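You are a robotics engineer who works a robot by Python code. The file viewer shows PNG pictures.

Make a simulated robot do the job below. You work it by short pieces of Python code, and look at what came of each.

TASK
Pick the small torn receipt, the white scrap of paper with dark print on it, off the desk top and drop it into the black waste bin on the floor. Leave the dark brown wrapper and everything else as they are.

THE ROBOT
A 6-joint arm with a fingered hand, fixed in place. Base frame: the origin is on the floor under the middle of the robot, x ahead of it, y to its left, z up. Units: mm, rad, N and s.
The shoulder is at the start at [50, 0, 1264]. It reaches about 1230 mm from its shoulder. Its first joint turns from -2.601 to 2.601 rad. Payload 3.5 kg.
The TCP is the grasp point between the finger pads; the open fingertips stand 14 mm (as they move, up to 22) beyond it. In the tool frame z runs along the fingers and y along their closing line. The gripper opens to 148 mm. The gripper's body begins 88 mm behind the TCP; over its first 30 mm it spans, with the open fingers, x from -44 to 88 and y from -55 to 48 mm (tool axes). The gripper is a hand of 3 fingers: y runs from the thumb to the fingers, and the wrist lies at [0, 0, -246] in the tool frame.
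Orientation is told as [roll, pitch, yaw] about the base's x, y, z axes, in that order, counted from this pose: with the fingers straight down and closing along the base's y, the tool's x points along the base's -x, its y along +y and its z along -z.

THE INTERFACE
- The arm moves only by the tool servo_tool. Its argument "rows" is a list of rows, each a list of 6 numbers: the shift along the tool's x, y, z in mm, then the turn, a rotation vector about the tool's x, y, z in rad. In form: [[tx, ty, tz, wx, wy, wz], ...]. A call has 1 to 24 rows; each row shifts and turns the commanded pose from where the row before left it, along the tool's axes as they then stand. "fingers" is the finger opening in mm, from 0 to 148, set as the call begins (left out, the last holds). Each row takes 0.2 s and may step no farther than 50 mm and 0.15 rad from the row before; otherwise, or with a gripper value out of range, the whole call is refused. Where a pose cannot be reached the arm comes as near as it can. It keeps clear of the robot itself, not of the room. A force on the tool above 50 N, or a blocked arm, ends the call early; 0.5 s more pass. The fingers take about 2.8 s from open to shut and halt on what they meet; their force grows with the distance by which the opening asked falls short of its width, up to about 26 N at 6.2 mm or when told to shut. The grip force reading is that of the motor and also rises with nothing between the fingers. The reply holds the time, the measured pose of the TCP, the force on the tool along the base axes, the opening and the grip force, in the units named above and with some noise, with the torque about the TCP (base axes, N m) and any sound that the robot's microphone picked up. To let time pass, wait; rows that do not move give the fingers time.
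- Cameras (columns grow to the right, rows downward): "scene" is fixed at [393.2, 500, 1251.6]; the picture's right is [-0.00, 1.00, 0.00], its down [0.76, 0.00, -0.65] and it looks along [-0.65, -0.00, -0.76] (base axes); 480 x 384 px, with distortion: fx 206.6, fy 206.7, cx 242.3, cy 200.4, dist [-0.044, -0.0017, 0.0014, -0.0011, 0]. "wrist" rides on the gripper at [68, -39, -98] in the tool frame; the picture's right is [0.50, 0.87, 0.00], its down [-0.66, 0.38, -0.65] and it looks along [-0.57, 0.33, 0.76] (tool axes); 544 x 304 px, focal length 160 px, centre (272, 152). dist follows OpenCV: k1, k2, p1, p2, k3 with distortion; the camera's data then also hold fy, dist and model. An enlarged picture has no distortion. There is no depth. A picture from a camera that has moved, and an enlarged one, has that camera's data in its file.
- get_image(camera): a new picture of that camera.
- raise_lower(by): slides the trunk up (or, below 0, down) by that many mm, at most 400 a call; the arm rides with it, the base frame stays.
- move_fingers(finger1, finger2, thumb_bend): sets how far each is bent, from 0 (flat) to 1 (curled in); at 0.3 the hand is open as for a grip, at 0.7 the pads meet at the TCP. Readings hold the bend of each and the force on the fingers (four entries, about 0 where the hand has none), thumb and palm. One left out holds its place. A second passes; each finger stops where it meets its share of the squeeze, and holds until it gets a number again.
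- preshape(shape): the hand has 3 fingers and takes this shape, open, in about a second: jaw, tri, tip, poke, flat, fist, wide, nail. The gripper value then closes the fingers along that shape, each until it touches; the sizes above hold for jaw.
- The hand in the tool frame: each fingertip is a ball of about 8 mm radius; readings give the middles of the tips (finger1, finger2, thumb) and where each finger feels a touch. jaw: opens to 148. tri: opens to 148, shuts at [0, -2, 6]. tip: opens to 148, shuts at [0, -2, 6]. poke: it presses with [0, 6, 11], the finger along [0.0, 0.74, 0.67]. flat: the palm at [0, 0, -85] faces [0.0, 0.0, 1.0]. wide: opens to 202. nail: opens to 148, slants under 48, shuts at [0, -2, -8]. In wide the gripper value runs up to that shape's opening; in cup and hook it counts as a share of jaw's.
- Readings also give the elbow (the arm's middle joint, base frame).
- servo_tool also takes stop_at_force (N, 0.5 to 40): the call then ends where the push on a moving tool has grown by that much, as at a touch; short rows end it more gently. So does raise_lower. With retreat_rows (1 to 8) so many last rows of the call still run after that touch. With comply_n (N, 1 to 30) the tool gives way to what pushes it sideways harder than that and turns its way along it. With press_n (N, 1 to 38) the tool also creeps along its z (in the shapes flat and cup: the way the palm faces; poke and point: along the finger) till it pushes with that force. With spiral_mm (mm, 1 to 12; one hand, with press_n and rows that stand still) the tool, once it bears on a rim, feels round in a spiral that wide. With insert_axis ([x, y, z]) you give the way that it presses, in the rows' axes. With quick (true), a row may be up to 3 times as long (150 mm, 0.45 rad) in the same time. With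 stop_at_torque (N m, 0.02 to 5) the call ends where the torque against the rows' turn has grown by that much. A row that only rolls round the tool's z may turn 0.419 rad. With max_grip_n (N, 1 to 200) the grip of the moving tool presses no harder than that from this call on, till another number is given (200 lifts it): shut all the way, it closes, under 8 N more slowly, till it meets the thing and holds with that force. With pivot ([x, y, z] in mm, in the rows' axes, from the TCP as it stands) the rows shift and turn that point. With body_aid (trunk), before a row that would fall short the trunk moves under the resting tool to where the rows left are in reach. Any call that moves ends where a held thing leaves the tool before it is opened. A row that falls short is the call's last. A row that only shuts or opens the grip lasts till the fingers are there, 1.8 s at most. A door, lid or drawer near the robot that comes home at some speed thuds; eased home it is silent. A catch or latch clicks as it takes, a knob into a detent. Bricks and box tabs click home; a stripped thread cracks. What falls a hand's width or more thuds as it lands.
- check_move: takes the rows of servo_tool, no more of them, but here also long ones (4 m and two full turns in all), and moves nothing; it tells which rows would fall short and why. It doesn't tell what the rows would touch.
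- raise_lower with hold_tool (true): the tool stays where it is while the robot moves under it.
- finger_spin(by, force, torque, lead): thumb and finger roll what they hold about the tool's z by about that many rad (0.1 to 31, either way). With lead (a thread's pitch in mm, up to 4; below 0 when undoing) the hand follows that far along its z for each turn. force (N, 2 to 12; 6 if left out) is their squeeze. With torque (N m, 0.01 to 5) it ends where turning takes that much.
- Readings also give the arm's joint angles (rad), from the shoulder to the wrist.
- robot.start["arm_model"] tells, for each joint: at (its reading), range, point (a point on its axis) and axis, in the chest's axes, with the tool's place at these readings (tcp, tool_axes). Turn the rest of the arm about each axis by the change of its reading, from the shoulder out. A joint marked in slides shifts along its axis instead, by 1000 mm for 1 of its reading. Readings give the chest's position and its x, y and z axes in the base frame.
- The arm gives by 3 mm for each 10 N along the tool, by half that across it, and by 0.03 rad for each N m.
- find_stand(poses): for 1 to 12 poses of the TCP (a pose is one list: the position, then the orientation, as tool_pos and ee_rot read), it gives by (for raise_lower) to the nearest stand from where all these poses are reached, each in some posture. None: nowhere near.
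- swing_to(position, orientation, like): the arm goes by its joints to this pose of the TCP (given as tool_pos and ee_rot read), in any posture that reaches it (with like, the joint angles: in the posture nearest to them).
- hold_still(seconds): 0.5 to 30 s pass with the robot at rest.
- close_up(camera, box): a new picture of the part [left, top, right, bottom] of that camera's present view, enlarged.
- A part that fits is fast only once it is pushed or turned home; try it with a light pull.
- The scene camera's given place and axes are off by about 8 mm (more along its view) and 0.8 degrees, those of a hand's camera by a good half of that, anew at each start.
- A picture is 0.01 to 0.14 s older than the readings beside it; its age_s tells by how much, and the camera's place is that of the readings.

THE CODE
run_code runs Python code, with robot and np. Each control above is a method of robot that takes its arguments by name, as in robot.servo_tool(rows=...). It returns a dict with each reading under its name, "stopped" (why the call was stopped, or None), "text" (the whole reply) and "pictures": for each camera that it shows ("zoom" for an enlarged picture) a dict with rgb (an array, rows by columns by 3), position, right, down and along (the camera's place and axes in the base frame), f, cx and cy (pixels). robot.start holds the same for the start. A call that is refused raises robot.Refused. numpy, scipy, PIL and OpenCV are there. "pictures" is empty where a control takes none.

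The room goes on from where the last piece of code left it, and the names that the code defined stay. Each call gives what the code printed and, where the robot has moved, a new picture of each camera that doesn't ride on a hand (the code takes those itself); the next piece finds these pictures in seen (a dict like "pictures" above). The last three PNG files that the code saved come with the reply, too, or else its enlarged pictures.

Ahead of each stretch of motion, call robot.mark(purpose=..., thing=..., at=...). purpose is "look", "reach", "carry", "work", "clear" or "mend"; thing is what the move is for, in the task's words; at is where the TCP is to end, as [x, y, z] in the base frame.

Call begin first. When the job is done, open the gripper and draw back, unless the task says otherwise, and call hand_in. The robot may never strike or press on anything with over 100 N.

Request:
begin()

```text
The code runs in /workdir/runs/start0.
time: 0.0
tool_pos: [-77.7, 614.0, 1018.4]
ee_rot: [0.001, 0.0, -0.001]
wrist_force: [-0.2, 0.8, 0.0]
wrist_torque: [-0.01, 0.02, 0.01]
grip_width: 148.0
grip_force: 0.0
shape: jaw
bend: [0.3, 0.3, 0.3]
finger forces: [0.1, 0.1, 0.0, 0.0, 0.0, 0.1]
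fingertips: [[71.6, 41.4, 6.1], [-71.1, 40.4, 6.6], [0.0, -81.4, 6.4]]
joint angles: [-1.777, 0.0, 0.106, 0.08, 0.0, -1.571, 0.204]
elbow: [-57.8, 517.6, 1265.0]
trunk travel left (down, up): [-779.0, 191.0]
chest position: [0.6, 0.3, 1264.2]
chest axes: [[1.0, 0.0, 0.0], [0.0, 1.0, -0.0002], [0.0, 0.0002, 1.0]]
at 0 s; pictures: scene
```

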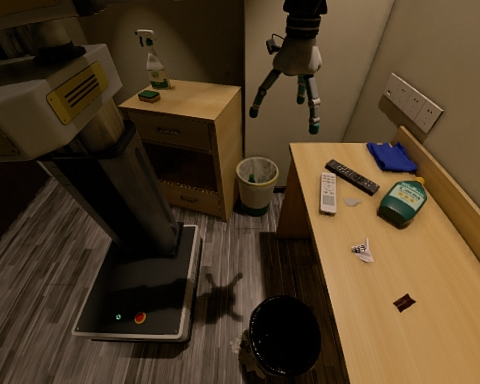

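```python
from PIL import Image
import json
print({k:v for k,v in robot.start.items() if k not in('pictures','text')})
def save(p,name,s=1):
    im=Image.fromarray(p['rgb'])
    if s!=1: im=im.resize((im.width*s,im.height*s),Image.LANCZOS)
    im.save(name)
def info(p): return {k:v for k,v in p.items() if k!='rgb'}
r=robot.get_image(camera='scene'); sc=r['pictures']['scene']; print(info(sc)); save(sc,'scene.png',3)
r=robot.get_image(camera='wrist'); w0=r['pictures']['wrist']; print(info(w0)); save(w0,'wrist.png',2)
r=robot.close_up(camera='scene',box=[310,180,430,330]); z=r['pictures']['zoom']; print(info(z), z['rgb'].shape); save(z,'z.png',2)
```

```text
{'stopped': None, 'time': 0.0, 'tool_pos': [-77.7, 614.0, 1018.4], 'ee_rot': [0.001, 0.0, -0.001], 'wrist_force': [-0.2, 0.8, 0.0], 'wrist_torque': [-0.01, 0.02, 0.01], 'grip_width': 148.0, 'grip_force': 0.0, 'shape': 'jaw', 'bend': [0.3, 0.3, 0.3], 'finger forces': [0.1, 0.1, 0.0, 0.0, 0.0, 0.1], 'fingertips': [[71.6, 41.4, 6.1], [-71.1, 40.4, 6.6], [0.0, -81.4, 6.4]], 'joint angles': [-1.777, 0.0, 0.106, 0.08, 0.0, -1.571, 0.204], 'elbow': [-57.8, 517.6, 1265.0], 'trunk travel left (down, up)': [-779.0, 191.0], 'chest position': [0.6, 0.3, 1264.2], 'chest axes': [[1.0, 0.0, 0.0], [0.0, 1.0, -0.0002], [0.0, 0.0002, 1.0]], 'arm_model': {'at': [-1.77622, 0.0, 0.10612, 0.08046, 0.00052, -1.57027, 0.20508], 'range': [[-2.56563, 2.56563], [0.0, 0.0], [0.0, 0.27925], [0.0, 0.27925], [-2.86234, 2.86234], [-2.00713, 2.00713], [-3.00197, 3.00197]], 'point': [[50.0, -0.2, -109.9], [50.1, -0.2, 0.1], [-36.9, 417.0, 0.1], [-57.3, 515.3, 0.2], [-57.3, 515.3, 0.2], [-77.7, 613.2, 0.2], [-77.8, 613.3, -64.8]], 'axis': [[0.0, 0.0002, -1.0], [0.0, 0.0, 0.0], [-0.2039, 0.979, 0.0002], [-0.2039, 0.979, 0.0002], [-0.2039, 0.979, 0.0002],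 [0.979, 0.2039, -0.0005], [-0.0007, 0.0005, -1.0]], 'slides': [False, False, True, True, False, False, False], 'tcp': [-77.9, 613.3, -245.5], 'tool_axes': [[-1.0, -0.0003, 0.0007], [-0.0003, 1.0, 0.0005], [-0.0007, 0.0005, -1.0]]}}
{'position': array([ 393.2,  500. , 1251.6]), 'right': array([-0.0032,  1.    ,  0.    ]), 'down': array([ 0.7602,  0.0024, -0.6497]), 'along': array([-0.6497, -0.0021, -0.7602]), 'f': 206.6, 'cx': 242.3, 'cy': 200.4, 'fy': 206.7, 'dist': array([-0.044 , -0.0017,  0.0014, -0.0011,  0.    ]), 'model': 'radial', 'age_s': 0.08}
{'position': array([-147.1,  574.2, 1116. ]), 'right': array([-5.012e-01,  8.654e-01,  8.000e-04]), 'down': array([0.656 , 0.3792, 0.6525]), 'along': array([ 0.5644,  0.3276, -0.7577]), 'f': 159.5, 'cx': 272.0, 'cy': 152.0, 'age_s': 0.045}
{'position': array([ 393.2,  500. , 1251.6]), 'right': array([-0.0032,  1.    ,  0.    ]), 'down': array([ 0.7602,  0.0024, -0.6497]), 'along': array([-0.6497, -0.0021, -0.7602]), 'f': 496.9, 'cx': -83.8, 'cy': 51.8, 'age_s': 0.08} (384, 480, 3)
at 0 s; pictures: scene.png, wrist.png, z.png
```

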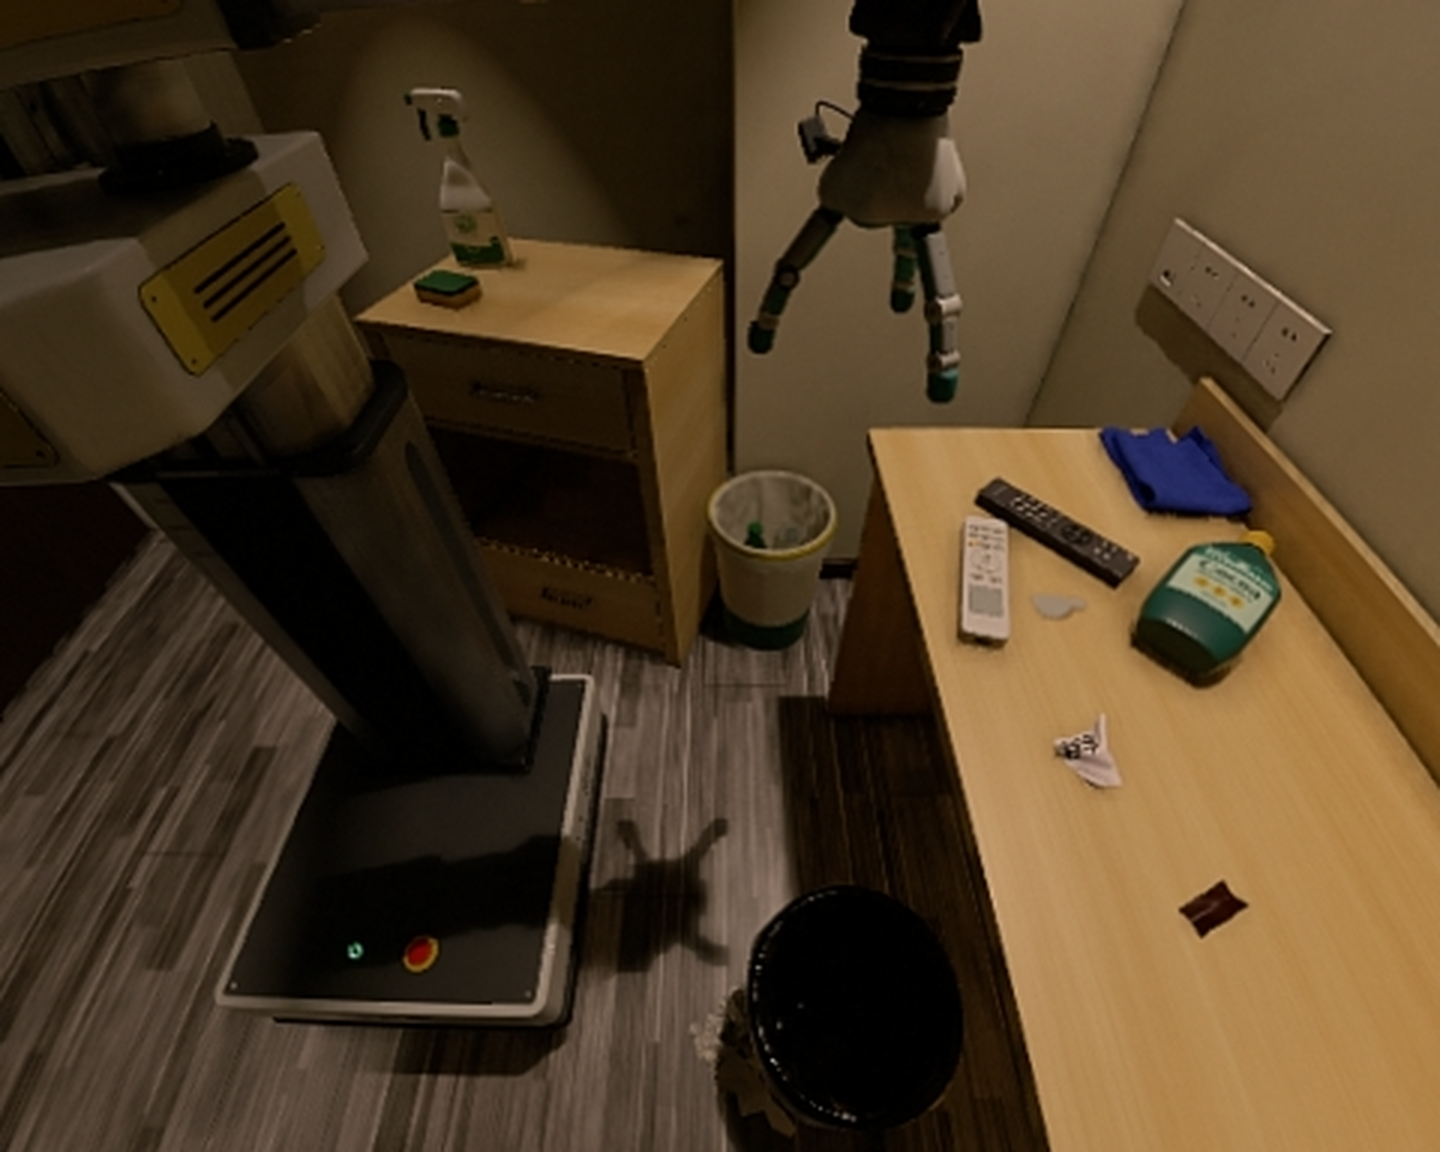

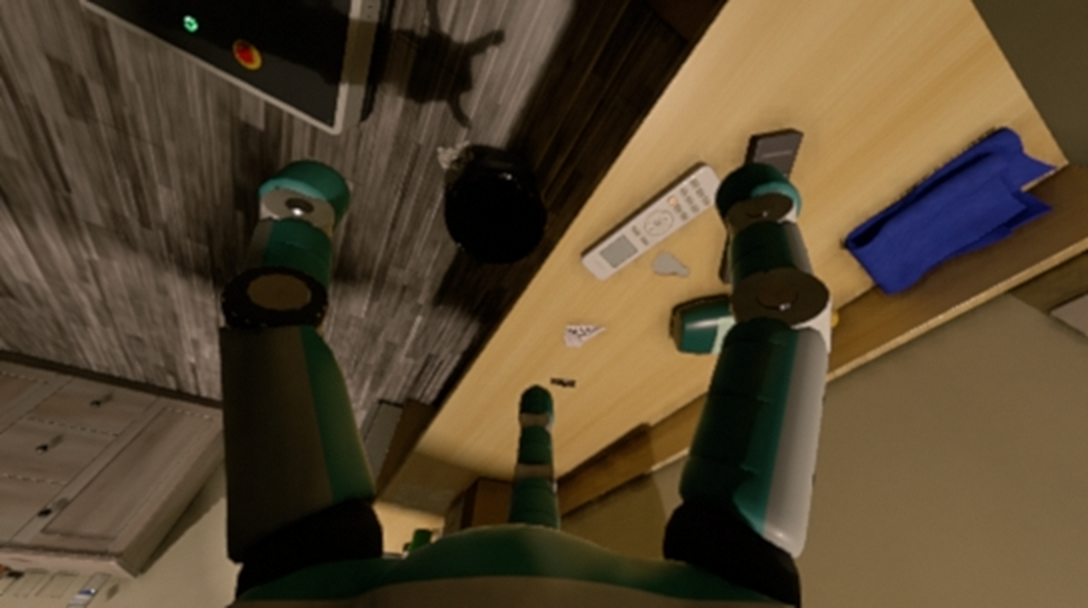

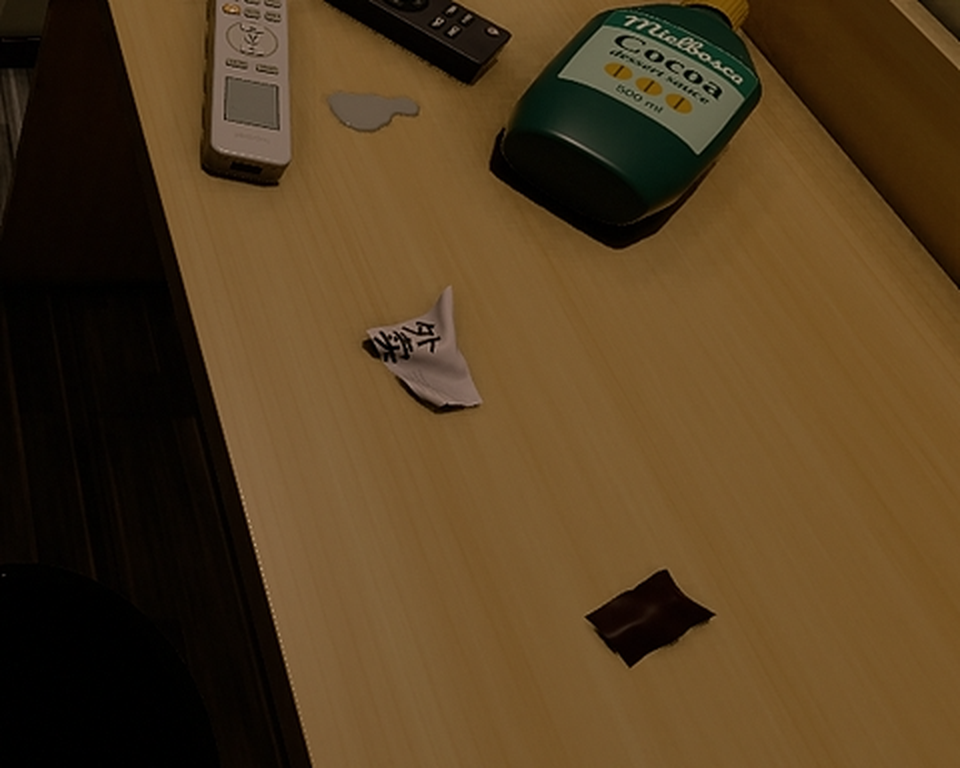

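```python
def gam(p,name,g=0.5,s=2):
    a=(p['rgb']/255.)**g*255
    im=Image.fromarray(a.astype(np.uint8)); im=im.resize((im.width*s,im.height*s),Image.LANCZOS); im.save(name)
zs=robot.close_up(camera='scene',box=[332,226,392,274])['pictures']['zoom']; print(info(zs)); gam(zs,'a.png',0.8)
zw=robot.close_up(camera='wrist',box=[247,142,337,193])['pictures']['zoom']; print(info(zw),zw['rgb'].shape); gam(zw,'b.png',0.8)
zb=robot.close_up(camera='scene',box=[215,280,345,384])['pictures']['zoom']; print(info(zb)); gam(zb,'c.png',0.45)
```

```text
{'position': array([ 393.2,  500. , 1251.6]), 'right': array([-0.0032,  1.    ,  0.    ]), 'down': array([ 0.7602,  0.0024, -0.6497]), 'along': array([-0.6497, -0.0021, -0.7602]), 'f': 1544.2, 'cx': -677.5, 'cy': -187.9, 'age_s': 0.08}
{'position': array([-147.1,  574.2, 1116. ]), 'right': array([-5.012e-01,  8.654e-01,  8.000e-04]), 'down': array([0.656 , 0.3792, 0.6525]), 'along': array([ 0.5644,  0.3276, -0.7577]), 'f': 950.6, 'cx': 152.8, 'cy': 59.6, 'age_s': 0.045} (304, 544, 3)
{'position': array([ 393.2,  500. , 1251.6]), 'right': array([-0.0032,  1.    ,  0.    ]), 'down': array([ 0.7602,  0.0024, -0.6497]), 'along': array([-0.6497, -0.0021, -0.7602]), 'f': 701.3, 'cx': 103.5, 'cy': -271.8, 'age_s': 0.08}
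at 0 s; pictures: a.png, b.png, c.png
```

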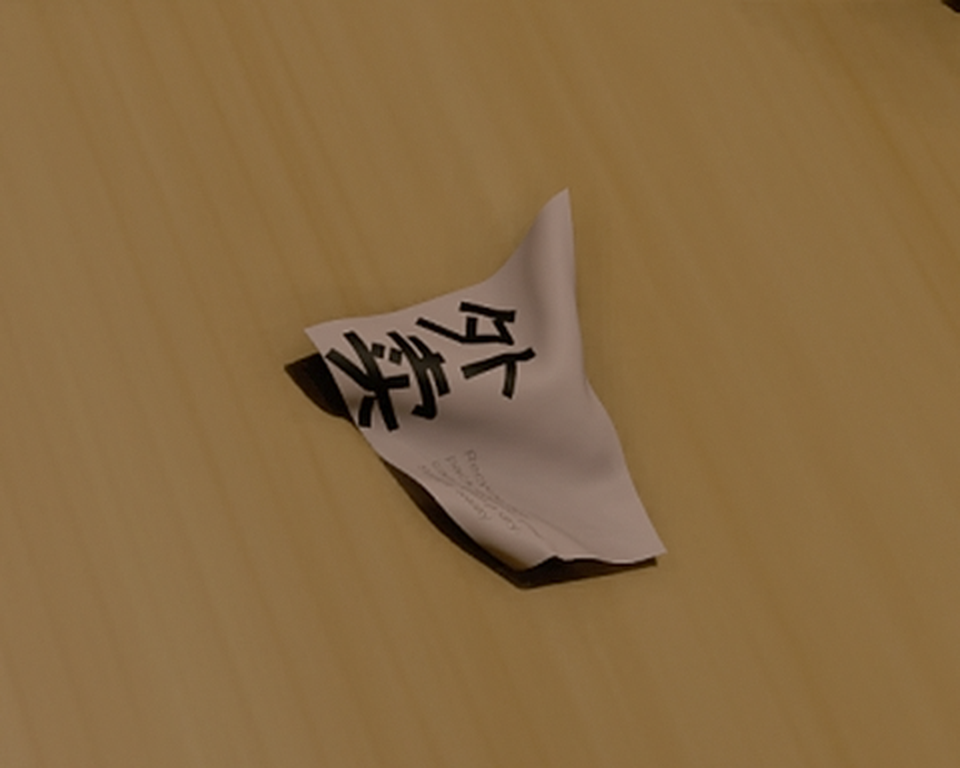

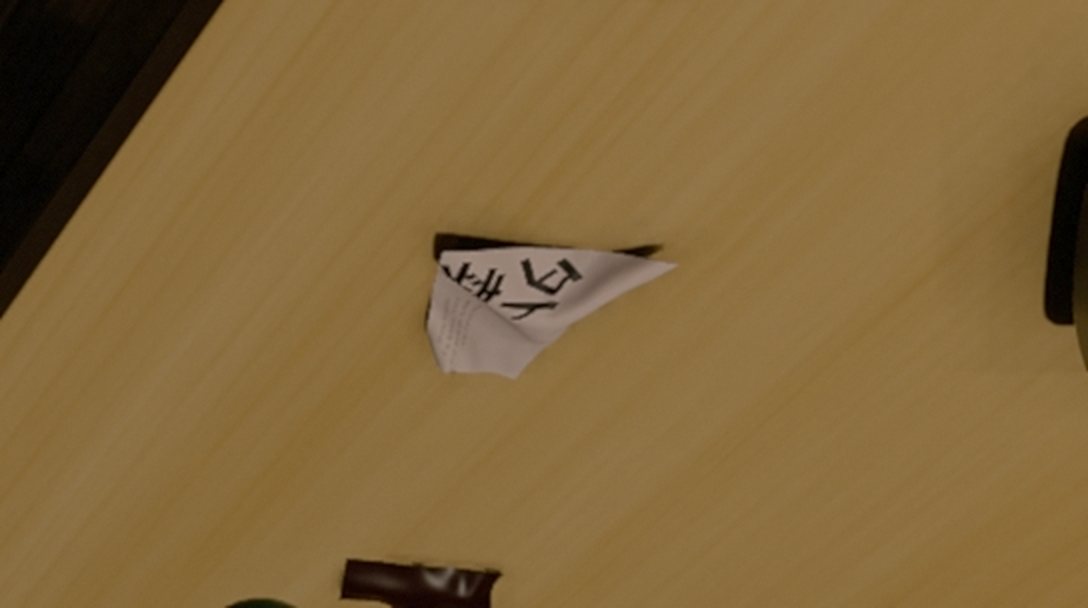

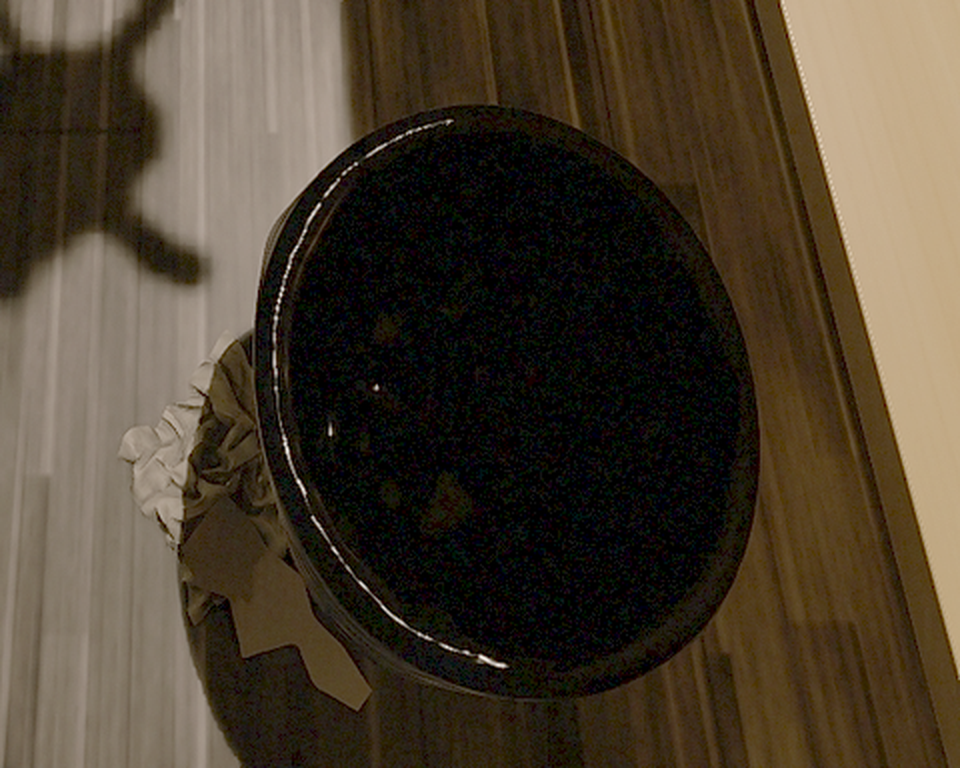

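```python
import cv2
def ray(p,u,v,s=1):
    u=(u+0.5)/s-0.5; v=(v+0.5)/s-0.5
    if 'dist' in p:
        K=np.array([[p['f'],0,p['cx']],[0,p['fy'],p['cy']],[0,0,1]])
        x,y=cv2.undistortPoints(np.array([[[u,v]]],float),K,np.array(p['dist']))[0,0]
    else:
        x=(u-p['cx'])/p['f']; y=(v-p['cy'])/p['f']
    d=p['along']+x*p['right']+y*p['down']
    return np.array(p['position'],float), d/np.linalg.norm(d)
def tri(*rs):
    A=np.zeros((3,3));b=np.zeros(3)
    for o,d in rs:
        M=np.eye(3)-np.outer(d,d);A+=M;b+=M@o
    X=np.linalg.solve(A,b)
    return X.round(1),[round(float(np.linalg.norm(np.cross(X-o,d))),1) for o,d in rs]
def onz(r,z):
    o,d=r; return (o+d*(z-o[2])/d[2]).round(1)
def proj(p,X,s=1):
    d=np.array(X)-p['position']; x=d@p['right']/(d@p['along']); y=d@p['down']/(d@p['along'])
    return (np.array([p['cx']+p['f']*x,p['cy']+p['f']*y])+0.5)*s-0.5
for n,a,b in [('A',(305,328),(442,252)),('B',(568,188),(678,264)),('C',(666,552),(516,378)),('D',(540,566),(443,372)),('shA',(284,367),(435,235))]:
    print(n,tri(ray(zs,*a,2),ray(zw,*b,2)))
zwb=robot.close_up(camera='wrist',box=[190,60,320,140])['pictures']['zoom']; gam(zwb,'a.png',0.45)
zw2=robot.close_up(camera='wrist',box=[280,95,380,151])['pictures']['zoom']; gam(zw2,'b.png',0.8)
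zs2=robot.close_up(camera='scene',box=[312,170,382,226])['pictures']['zoom']; gam(zs2,'c.png',0.8)
```

```text
A (array([137.6, 783.3, 764.6]), [3.4, 3.4])
B (array([110.3, 839.4, 764.9]), [3.6, 3.6])
C (array([175.2, 833.1, 757.6]), [3.7, 3.7])
D (array([179.1, 809.8, 761.7]), [2.6, 2.6])
shA (array([140.2, 783. , 755.6]), [2.9, 2.9])
at 0 s; pictures: a.png, b.png, c.png
```

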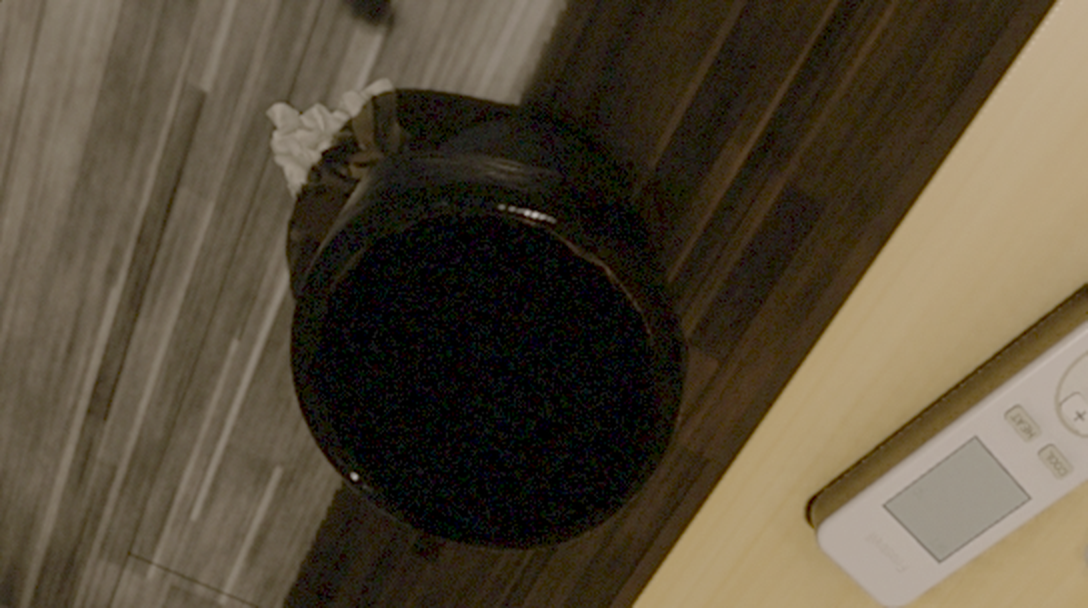

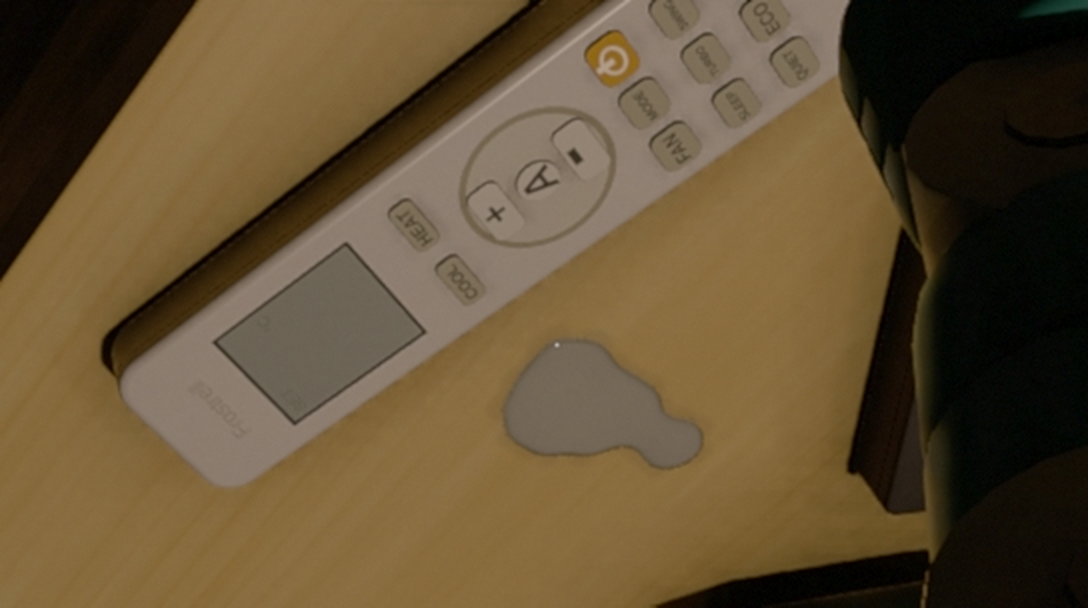

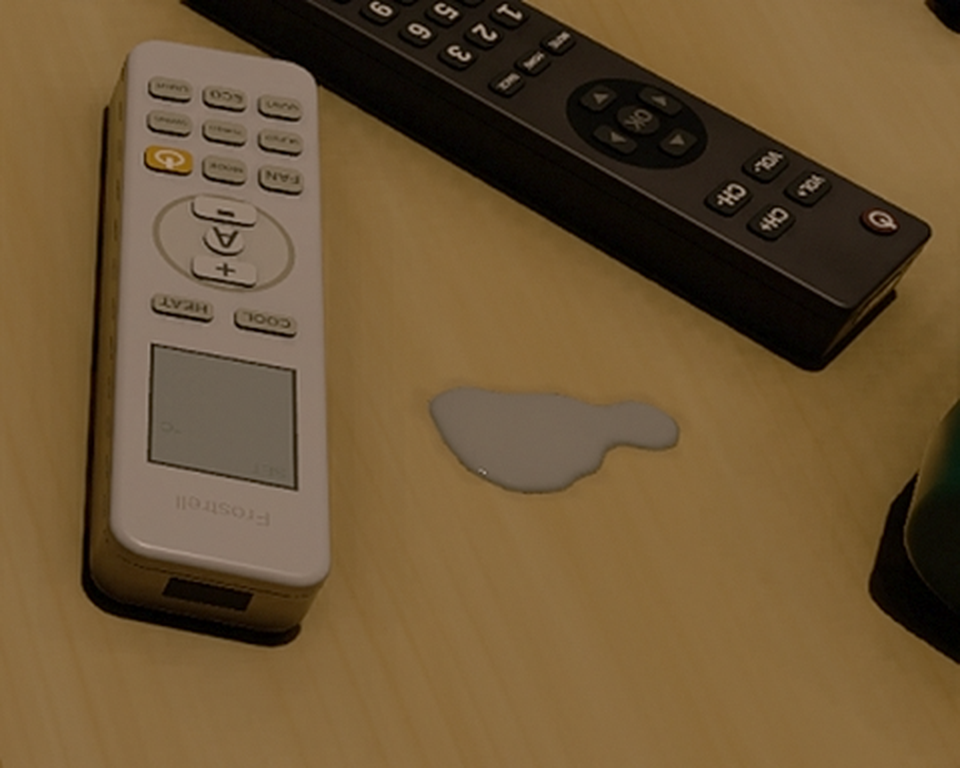

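```python
from scipy.optimize import least_squares
P1=[(480,104),(600,135),(700,240),(750,370),(758,470),(735,590),(660,670),(540,700),(440,678),(340,610),(280,510),(256,380),(262,280),(300,195),(380,130)]
P2=[(292,350),(310,430),(360,490),(430,535),(510,548),(590,530),(650,480),(683,400),(685,345)]
R=[ray(zb,*p,2) for p in P1]+[ray(zwb,*p,2) for p in P2]
def res(q):
    out=[]
    for o,d in R:
        X=o+d*(q[2]-o[2])/d[2]; out.append(np.hypot(X[0]-q[0],X[1]-q[1])-q[3])
    return out
s=least_squares(res,[200,650,300,130]); print(s.x, np.round(s.fun,1))
for n,a,b in [('lcd1',(151,344),(346,243)),('lcd2',(296,369),(425,331)),('lcd3',(297,489),(295,423)),('lcd4',(149,461),(215,342)),('spill',(650,424),(670,442))]:
    print(n,tri(ray(zs2,*a,2),ray(zw2,*b,2)))
for n,p in [('edge far',(869/3,430/3)),('edge mid',(950/3,770/3)),('edge near',(1049/3,1150/3)),('wrapper',(404.5,302.5)),('bottle',(1200/3,683/3)),('bottle2',(1135/3,645/3)),('back',(1440/3,790/3))]:
    print(n,onz(ray(sc,*p),755))
for n,p in [('A',(305,328)),('B',(568,188)),('C',(666,552)),('D',(530,570)),('E',(490,280)),('F',(585,380)),('G',(380,455))]:
    print(n,onz(ray(zs,*p,2),760))
```

```text
[267.60520855 665.8081573  298.6947799  142.63839324] [ 1.3  7.   4.7  2.6  3.1  7.1  3.9 -0.4 -0.8  1.5 -0.3 -4.  -1.5 -0.6
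 -2.4  3.2  3.5 -0.9 -1.  -4.4 -6.1 -8.1 -6.3 -1.3]
lcd1 (array([-35.1, 749.3, 777.7]), [1.5, 1.5])
lcd2 (array([-26.7, 779.9, 777.9]), [2.5, 2.5])
lcd3 (array([  8.4, 770.5, 776.9]), [2.3, 2.3])
lcd4 (array([-2.000e-01,  7.401e+02,  7.767e+02]), [1.6, 1.6])
spill (array([-25.5, 868.7, 758.4]), [4.2, 4.2])
edge far [-345.5  695.6  755. ]
edge mid [159.2 691.6 755. ]
edge near [414.  699.9 755. ]
wrapper [274.8 872.3 755. ]
bottle [ 71.4 960.3 755. ]
bottle2 [ 25.4 913.5 755. ]
back [ 187.2 1138.5  755. ]
A [134.3 790.  760. ]
B [106.2 847.3 760. ]
C [175.2 836.  760. ]
D [178.4 812.1 760. ]
E [124.8 826.1 760. ]
F [144.1 835.1 760. ]
G [158.1 794.6 760. ]
at 0 s; pictures: none, as the robot has not moved
```

```python
from scipy.spatial.transform import Rotation as Ro
R0=np.diag([-1.,1,-1])
def Rm(rpy): return Ro.from_euler('xyz',rpy).as_matrix()@R0
def rows_for(p0,r0,poses):
    rows=[];p=np.array(p0,float);Rc=Rm(r0)
    for q,r in poses:
        Rn=Rm(r); t=Rc.T@(np.array(q,float)-p); w=Ro.from_matrix(Rc.T@Rn).as_rotvec()
        rows.append([float(x) for x in list(t)+list(w)]); p=np.array(q,float);Rc=Rn
    return rows
st=robot.start
def show(r):
    print({k:v for k,v in r.items() if k not in('pictures','text','chest axes','arm_model')})
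yaw=0.8
rows=rows_for(st['tool_pos'],st['ee_rot'],[([145,818,840],[0,0,yaw]),([145,818,776],[0,0,yaw]),([160,800,850],[0,0,yaw]),([265,610,850],[0,0,yaw]),([265,610,340],[0,0,yaw])])
print(robot.check_move(rows=rows)['text'])
print(robot.find_stand(poses=[[145,818,840,0,0,yaw],[145,818,776,0,0,yaw]])['text'])
print(robot.find_stand(poses=[[265,610,340,0,0,yaw]])['text'])
for k in (5,20,40,80):
    print(k,robot.check_move(rows=[[0,0,k,0,0,0]])['text'])
```

```text
would fall short: row 1, 2, 3, 4, 5 (row 1: the arm can't take that pose from this posture; short by 349.0 mm and 0.785 rad; no clear posture reaches the last pose from here; with body_aid the robot looks for a place from which the rows are in reach)
fingertips at the last pose, as now bent (base frame): [[186.0, 587.0, 334.0], [284.0, 689.0, 334.0], [323.0, 552.0, 334.0]]
by: None
by: None
5 would fall short: row 1 (row 1: the arm can't take that pose from this posture; short by 5.0 mm and 0.0 rad; no clear posture reaches the last pose from here; with body_aid the robot looks for a place from which the rows are in reach)
fingertips at the last pose, as now bent (base frame): [[-149.0, 654.0, 1008.0], [-7.0, 655.0, 1008.0], [-78.0, 532.0, 1008.0]]
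20 would fall short: row 1 (row 1: the arm can't take that pose from this posture; short by 20.0 mm and 0.0 rad; no clear posture reaches the last pose from here; with body_aid the robot looks for a place from which the rows are in reach)
fingertips at the last pose, as now bent (base frame): [[-149.0, 655.0, 993.0], [-7.0, 655.0, 993.0], [-78.0, 532.0, 993.0]]
40 would fall short: row 1 (row 1: the arm can't take that pose from this posture; short by 40.0 mm and 0.0 rad; no clear posture reaches the last pose from here; with body_aid the robot looks for a place from which the rows are in reach)
fingertips at the last pose, as now bent (base frame): [[-149.0, 655.0, 973.0], [-7.0, 655.0, 973.0], [-78.0, 532.0, 973.0]]
80 would fall short: row 1 (row 1: the arm can't take that pose from this posture; short by 80.0 mm and 0.0 rad; no clear posture reaches the last pose from here; with body_aid the robot looks for a place from which the rows are in reach)
fingertips at the last pose, as now bent (base frame): [[-149.0, 655.0, 933.0], [-7.0, 655.0, 933.0], [-78.0, 532.0, 933.0]]
at 0 s; pictures: scene
```

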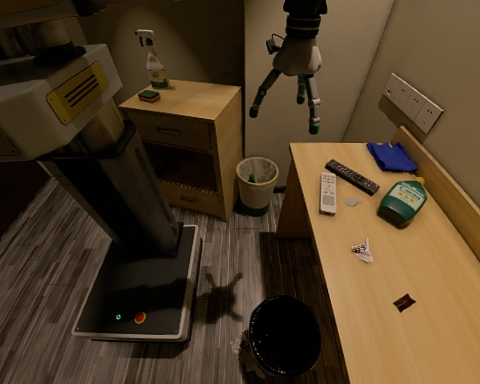

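```python
z0=st['tool_pos'][2]
for q,r in [([145,818,z0],[0,0,0]),([145,818,z0],[0,0,yaw]),([265,610,z0],[0,0,yaw]),([145,818,z0-2],[0,0,yaw]),([145,818,z0+5],[0,0,yaw]),([145,818,z0+20],[0,0,yaw]),([145,818,z0-100],[0,0,yaw])]:
    print(q,r,robot.check_move(rows=rows_for(st['tool_pos'],st['ee_rot'],[(q,r)]))['text'].split('\n')[0])
for z in (1018.4,1000,968.4,918.4,868.4,840,818.4,776,768.4):
    print(z,robot.find_stand(poses=[[145,818,z,0,0,yaw]])['text'])
for z in (1018.4,340,368.4):
    print(z,robot.find_stand(poses=[[265,610,z,0,0,yaw]])['text'])
```

```text
[145, 818, 1018.4] [0, 0, 0] every row is in reach
[145, 818, 1018.4] [0, 0, 0.8] every row is in reach
[265, 610, 1018.4] [0, 0, 0.8] every row is in reach
[145, 818, 1016.4] [0, 0, 0.8] would fall short: row 1 (row 1: the arm can't take that pose from this posture; short by 44.0 mm and 0.122 rad; no clear posture reaches the last pose from here; with body_aid the robot looks for a place from which the rows are in reach)
[145, 818, 1023.4] [0, 0, 0.8] would fall short: row 1 (row 1: the arm can't take that pose from this posture; short by 151.0 mm and 0.401 rad; no clear posture reaches the last pose from here; with body_aid the robot looks for a place from which the rows are in reach)
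[145, 818, 1038.4] [0, 0, 0.8] would fall short: row 1 (row 1: the arm can't take that pose from this posture; short by 270.0 mm and 0.716 rad; no clear posture reaches the last pose from here; with body_aid the robot looks for a place from which the rows are in reach)
[145, 818, 918.4] [0, 0, 0.8] would fall short: row 1 (row 1: the arm can't take that pose from this posture; short by 314.0 mm and 0.785 rad; the last pose is in reach with the trunk moved by -100.0 mm; with body_aid the robot looks for a place from which the rows are in reach)
1018.4 by: 0.0
1000 by: None
968.4 by: None
918.4 by: -100.0
868.4 by: None
840 by: None
818.4 by: -200.0
776 by: None
768.4 by: None
1018.4 by: 0.0
340 by: None
368.4 by: None
at 0 s; pictures: scene
```

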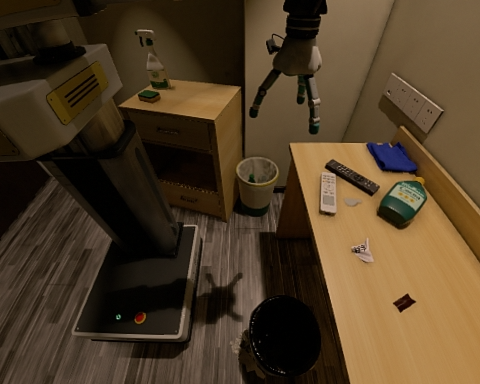

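```python
def smooth(p0,r0,p1,r1,n):
    out=[]
    for i in range(1,n+1):
        t=i/n; s=0.5-0.5*np.cos(np.pi*t)
        out.append((np.array(p0)+(np.array(p1)-np.array(p0))*s, np.array(r0)+(np.array(r1)-np.array(r0))*s))
    return out
robot.mark(purpose='reach',thing='small torn receipt',at=[146,815,775])
rows=rows_for(st['tool_pos'],st['ee_rot'],smooth(st['tool_pos'],st['ee_rot'],[146,815,z0],[0,0,yaw],11))
print(robot.check_move(rows=rows)['text'])
r=robot.servo_tool(rows=rows,fingers=64); show(r); last=r
w1=robot.get_image(camera='wrist')['pictures']['wrist']; save(w1,'a.png',2)
c=proj(w1,[146,815,758]); print(c)
zw1=robot.close_up(camera='wrist',box=[c[0]-45,c[1]-25,c[0]+45,c[1]+25])['pictures']['zoom']; gam(zw1,'b.png',0.8)
```

```text
every row is in reach
fingertips at the last pose, as now bent (base frame): [[67.0, 793.0, 1013.0], [165.0, 895.0, 1013.0], [204.0, 758.0, 1013.0]]
{'stopped': None, 'time': 2.7, 'tool_pos': [143.5, 814.4, 1018.6], 'ee_rot': [-0.004, 0.004, 0.806], 'wrist_force': [0.2, -0.3, 0.6], 'wrist_torque': [0.01, 0.03, 0.01], 'grip_width': 64.5, 'grip_force': 0.0, 'shape': 'jaw', 'bend': [0.53, 0.53, 0.52], 'finger forces': [0.1, 0.0, 0.0, 0.1, 0.0, 0.0], 'fingertips': [[34.4, 19.9, 4.7], [-34.6, 19.8, 5.5], [-0.1, -40.2, 5.8]], 'joint angles': [-1.456, 0.0, 0.202, 0.178, 0.0, -1.573, -0.922], 'elbow': [134.0, 716.9, 1263.2], "joints allow a turn about the tool's z of": [3.84, -2.094], 'trunk travel left (down, up)': [-779.0, 191.0], 'chest position': [0.6, 0.4, 1264.2]}
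[271.15336725  66.25902525]
at 3 s; pictures: scene, a.png, b.png
```

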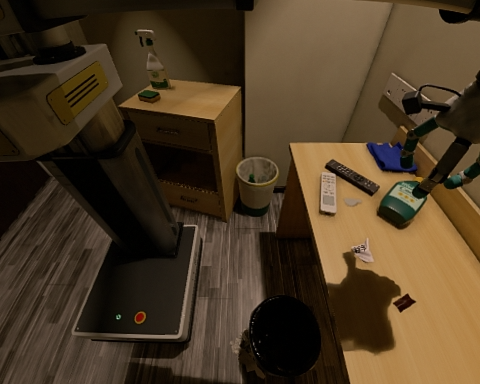

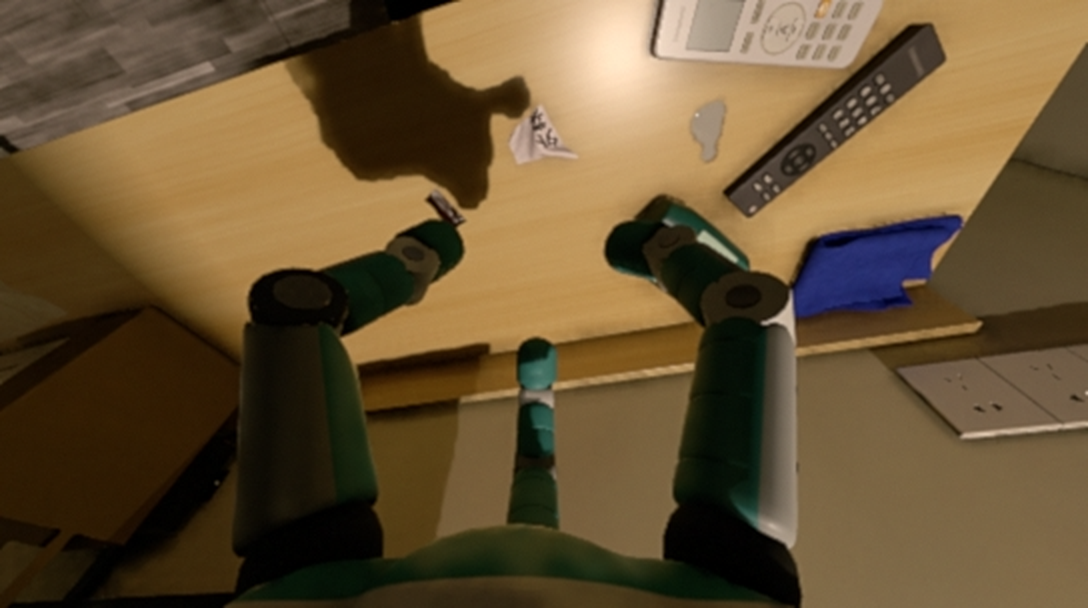

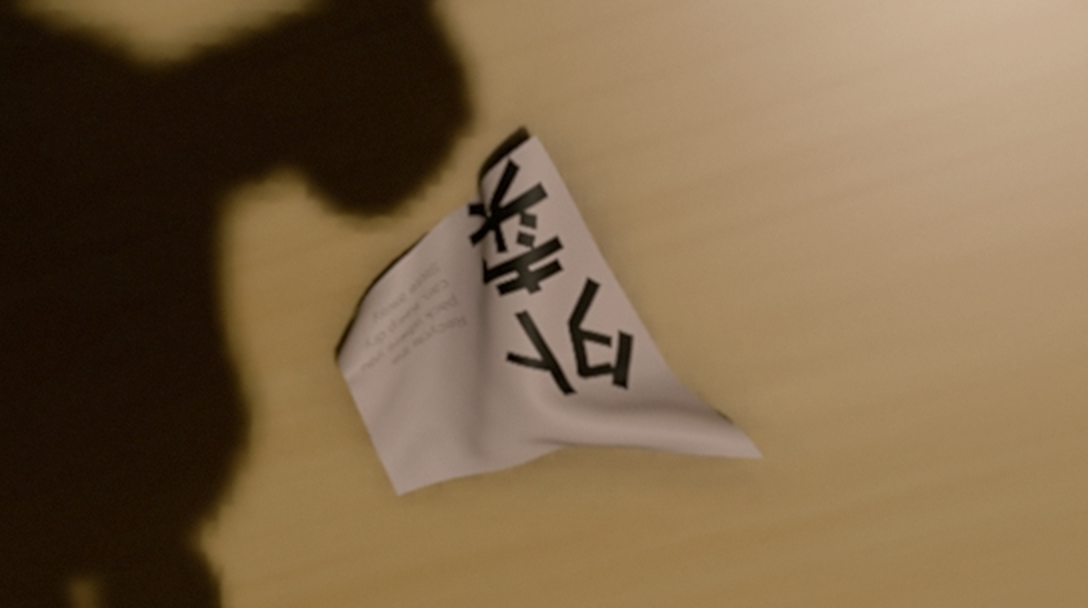

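```python
for n,a,b,c in [('A',(305,328),(442,252),(537,136)),('B',(568,188),(678,264),(764,457)),('C',(666,552),(516,378),(398,495)),('D',(530,570),(443,372),(339,362)),('shA',(284,367),(435,235),(525,126))]:
    print(n,'ww',tri(ray(zw,*b,2),ray(zw1,*c,2)),'all',tri(ray(zs,*a,2),ray(zw,*b,2),ray(zw1,*c,2)))
# fingertip check of the wrist camera
Rc=Rm(last['ee_rot'])
for t in last['fingertips']:
    X=np.array(last['tool_pos'])+Rc@np.array(t); print(X.round(1),proj(w1,X,2))
```

```text
A ww (array([143.1, 788.7, 754.3]), [3.5, 3.5]) all (array([139.1, 786.5, 762.9]), [3.0, 5.3, 4.4])
B ww (array([115.7, 846.1, 754.3]), [3.2, 3.2]) all (array([112. , 842.5, 763.5]), [3.5, 5.3, 4.3])
C ww (array([181.7, 838.9, 747.1]), [3.0, 3.0]) all (array([176.7, 835.6, 756.7]), [3.1, 5.3, 3.8])
D ww (array([184. , 814. , 753.9]), [2.4, 2.4]) all (array([180.4, 811.7, 760. ]), [1.8, 3.3, 3.3])
shA ww (array([145. , 788.1, 746.4]), [3.5, 3.5]) all (array([141.4, 786.1, 753.8]), [2.5, 4.8, 4.2])
[ 105.3  803.3 1014. ] [640.67098578 241.49324496]
[ 153.2  853.  1012.9] [545.39107492 348.79714107]
[ 172.6  786.6 1013. ] [450.67145147 239.81204645]
at 3 s; pictures: none, as the robot has not moved
```

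```python
r=robot.raise_lower(by=-205); show(r); last=r
w2=robot.get_image(camera='wrist')['pictures']['wrist']; save(w2,'a.png',2)
c=proj(w2,[148,817,755]); print(c)
zw2b=robot.close_up(camera='wrist',box=[c[0]-80,c[1]-35,c[0]+80,c[1]+85])['pictures']['zoom']; gam(zw2b,'b.png',0.8); print(info(zw2b))
zs3=robot.close_up(camera='scene',box=[325,195,425,275])['pictures']['zoom']; gam(zs3,'c.png',0.7)
```

```text
{'stopped': None, 'time': 5.5, 'tool_pos': [144.3, 815.5, 813.2], 'ee_rot': [-0.001, 0.001, 0.804], 'wrist_force': [-0.5, -0.1, -0.1], 'wrist_torque': [-0.04, -0.01, -0.01], 'grip_width': 64.6, 'grip_force': 0.1, 'shape': 'jaw', 'bend': [0.53, 0.53, 0.52], 'finger forces': [0.0, 0.0, 0.0, 0.0, 0.0, 0.0], 'fingertips': [[34.4, 19.9, 4.7], [-34.6, 19.8, 5.5], [-0.1, -40.2, 5.8]], 'joint angles': [-1.456, 0.0, 0.202, 0.178, -0.002, -1.573, -0.92], 'elbow': [133.2, 714.2, 1059.7], 'trunk travel left (down, up)': [-574.0, 396.0], 'chest position': [-0.3, 0.2, 1059.4]}
[269.5642605  114.50972504]
{'position': array([125.6, 738.2, 912. ]), 'right': array([-0.9709,  0.2394, -0.0016]), 'down': array([0.1804, 0.7356, 0.653 ]), 'along': array([ 0.1575,  0.6336, -0.7574]), 'f': 404.0, 'cx': 278.1, 'cy': 183.7, 'age_s': 0.031}
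at 6 s; pictures: scene, a.png, b.png, c.png
```

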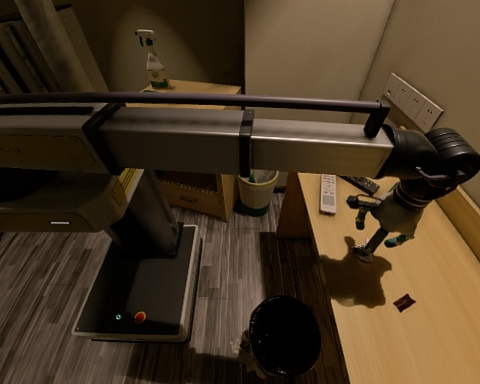

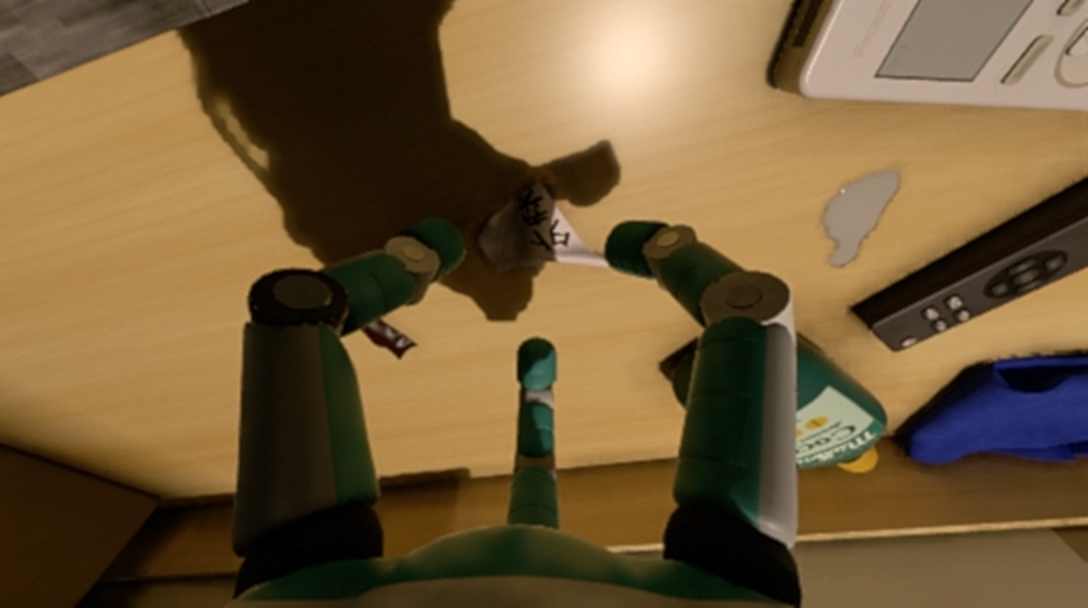

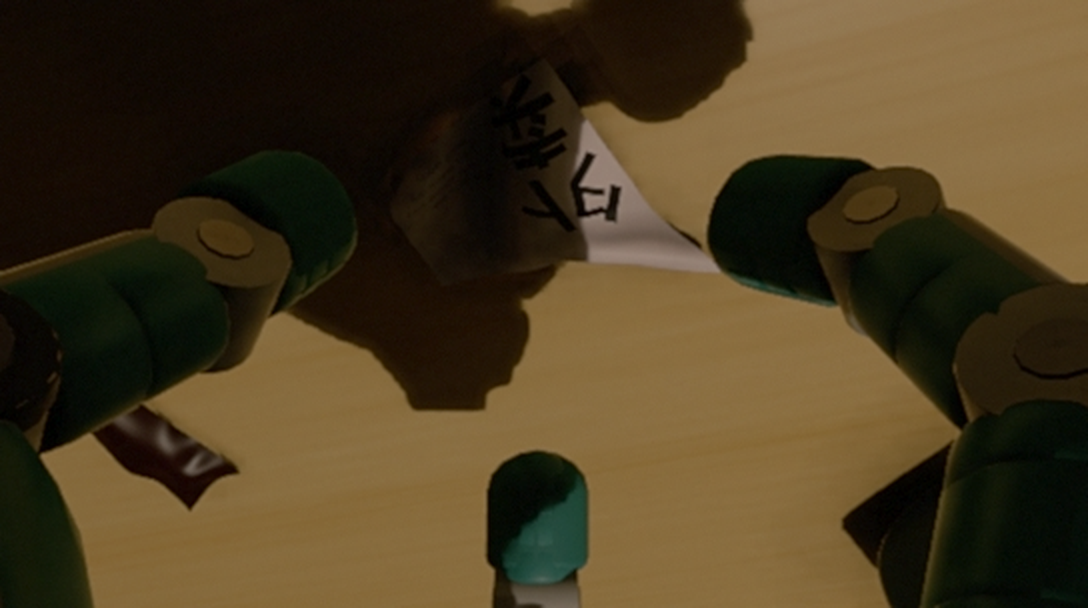

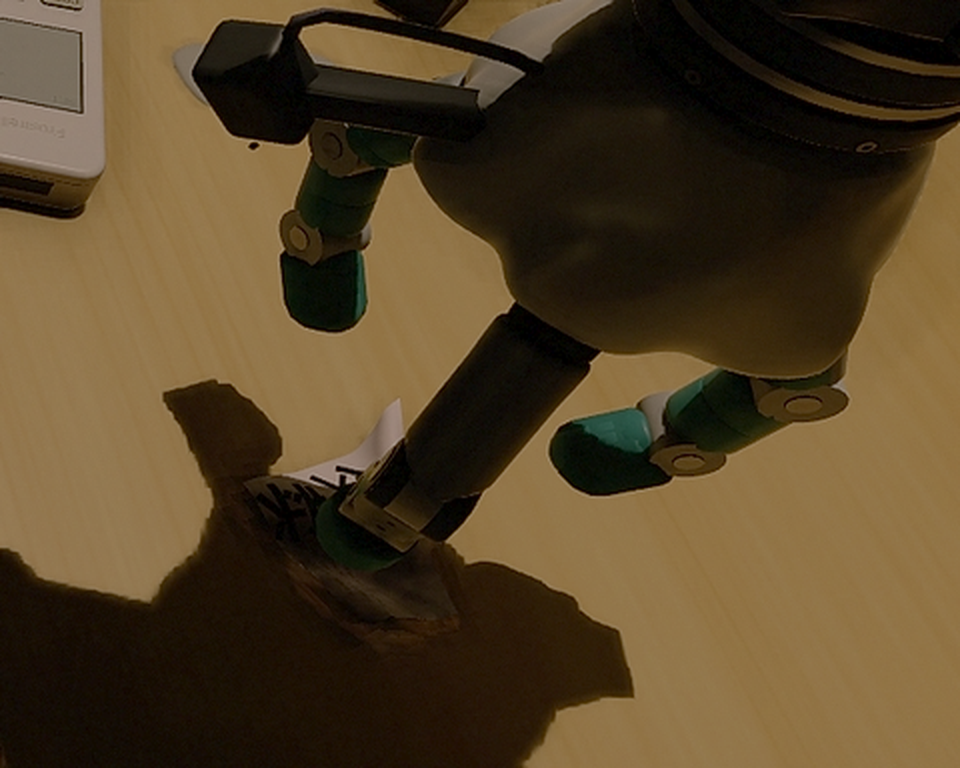

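```python
def projc(p,X,dp,dr,s=2):
    M=np.array([p['right'],p['down'],p['along']])
    d=M@(np.array(X)-p['position'])-dp
    d=Ro.from_rotvec(dr).apply(d)
    return (np.array([p['cx']+p['f']*d[0]/d[2],p['cy']+p['f']*d[1]/d[2]])+0.5)*s-0.5, d[2]
obs={'A':[(zs,(305,328)),(zw,(442,252)),(zw1,(537,136)),(zw2b,(543,60))],
'B':[(zs,(568,188)),(zw,(678,264)),(zw1,(764,457)),(zw2b,(724,273))],
'C':[(zs,(666,552)),(zw,(516,378)),(zw1,(398,495)),(zw2b,(443,283))],
'P1':[(zs,(418,324)),(zw,(524,262)),(zw1,(594,282)),(zw2b,(591,155))],
'P2':[(zs,(509,397)),(zw,(515,317)),(zw1,(508,357)),(zw2b,(525,210))],
'D':[(zs,(535,568)),(zw,(443,372)),(zw1,(339,362)),(zw2b,(392,205))],
'shA':[(zs,(284,367)),(zw,(435,235)),(zw1,(525,126))],
'l1':[(zs2,(151,344)),(zw2,(346,243))],'l2':[(zs2,(296,369)),(zw2,(425,331))],'l3':[(zs2,(297,489)),(zw2,(295,423))],'l4':[(zs2,(149,461)),(zw2,(215,342))]}
Rc=Rm(last['ee_rot']); tips=[np.array(last['tool_pos'])+Rc@np.array(t) for t in last['fingertips']]
tobs=[(zw2b,tips[0],(765,213)),(zw2b,tips[1],(538,495)),(zw2b,tips[2],(300,207)),(zs3,tips[0],(322,297)),(zs3,tips[1],(588,455)),(zs3,tips[2],(355,533))]
names=list(obs)
def isS(p): return abs(p['position'][2]-1251.6)<0.2
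def resb(q):
    out=list(q[0:3]/6)+list(q[3:6]/0.01)+list(q[6:9]/3.5)+list(q[9:12]/0.006)
    def e(p,X,uv,sig):
        dp,dr=(q[0:3],q[3:6]) if isS(p) else (q[6:9],q[9:12])
        u,zz=projc(p,X,dp,dr); return list((u-np.array(uv))*zz/(2*p['f'])/sig)
    for i,n in enumerate(names):
        for p,uv in obs[n]: out+=e(p,q[12+3*i:15+3*i],uv,1.0)
    for p,X,uv in tobs: out+=e(p,X,uv,1.2)
    return np.array(out)
q0=np.concatenate([np.zeros(12)]+[tri(*[ray(p,*uv,2) for p,uv in obs[n]])[0] for n in names])
s=least_squares(resb,q0,x_scale='jac'); Q=s.x; print(Q[:12].round(3), np.abs(s.fun).max(), s.fun[-12:].round(1))
for i,n in enumerate(names): print(n,Q[12+3*i:15+3*i].round(1))
print(tips)
def rayc(p,u,v,s=2):
    dp,dr=(Q[0:3],Q[3:6]) if isS(p) else (Q[6:9],Q[9:12])
    M=np.array([p['right'],p['down'],p['along']])
    u=(u+0.5)/s-0.5; v=(v+0.5)/s-0.5
    d=Ro.from_rotvec(dr).inv().apply([(u-p['cx'])/p['f'],(v-p['cy'])/p['f'],1]); d=M.T@d
    return p['position']+M.T@dp, d/np.linalg.norm(d)
for uv in [(537,136),(600,250),(670,372),(730,422),(764,457),(660,450),(565,447),(500,470),(398,495),(339,362),(370,292),(420,240),(470,205),(485,175)]:
    print(uv,onz(rayc(zw1,*uv),755))
R=[rayc(zb,*p,2) for p in P1]+[rayc(zwb,*p,2) for p in P2]
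s2=least_squares(res,[200,650,300,130]); print(s2.x, np.round(s2.fun,1))
```

```text
[ 6.708e+00  2.980e-01  7.763e+00  4.000e-03  2.000e-03 -4.000e-03
  3.154e+00 -7.640e-01 -2.160e+00  1.000e-03 -9.000e-03  6.000e-03] 1.893872775918378 [-0.   1.3 -0.7 -1.8 -0.3  0.8  1.3  1.1 -1.4  0.3  0.6 -1.9]
A [136.5 790.6 759. ]
B [108.5 847.3 758.6]
C [173.9 840.3 752.1]
P1 [132.4 814.3 753.5]
P2 [148.5 821.7 757.6]
D [177.5 816.  756.1]
shA [138.6 790.1 749.9]
l1 [-37.6 756.5 769.2]
l2 [-29.2 787.6 769.5]
l3 [  6.4 777.7 769.3]
l4 [ -2.  747.  769.2]
[array([106.10158808, 804.52787801, 808.51450471]), array([154.04798755, 854.14680376, 807.64560552]), array([173.31906342, 787.67182046, 807.44010577])]
(537, 136) [136.3 791.4 755. ]
(600, 250) [129.9 809.8 755. ]
(670, 372) [122.1 830.9 755. ]
(730, 422) [113.3 841.3 755. ]
(764, 457) [108.4 848.5 755. ]
(660, 450) [126.2 843.  755. ]
(565, 447) [142.6 838.7 755. ]
(500, 470) [154.8 839.8 755. ]
(398, 495) [173.7 839.7 755. ]
(339, 362) [177.5 816.2 755. ]
(370, 292) [169.1 807.  755. ]
(420, 240) [158.7 801.4 755. ]
(470, 205) [149.3 798.4 755. ]
(485, 175) [145.8 794.8 755. ]
[267.18489428 671.77411181 288.98873236 144.02235778] [ 0.1  4.5  1.3 -1.1 -0.4  4.1  1.7 -1.6 -1.1  2.   0.8 -2.6 -0.1  0.4
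 -2.3  0.2  1.7 -1.1  0.7 -0.9 -1.5 -3.5 -2.6  1.4]
at 6 s; pictures: none, as the robot has not moved
```

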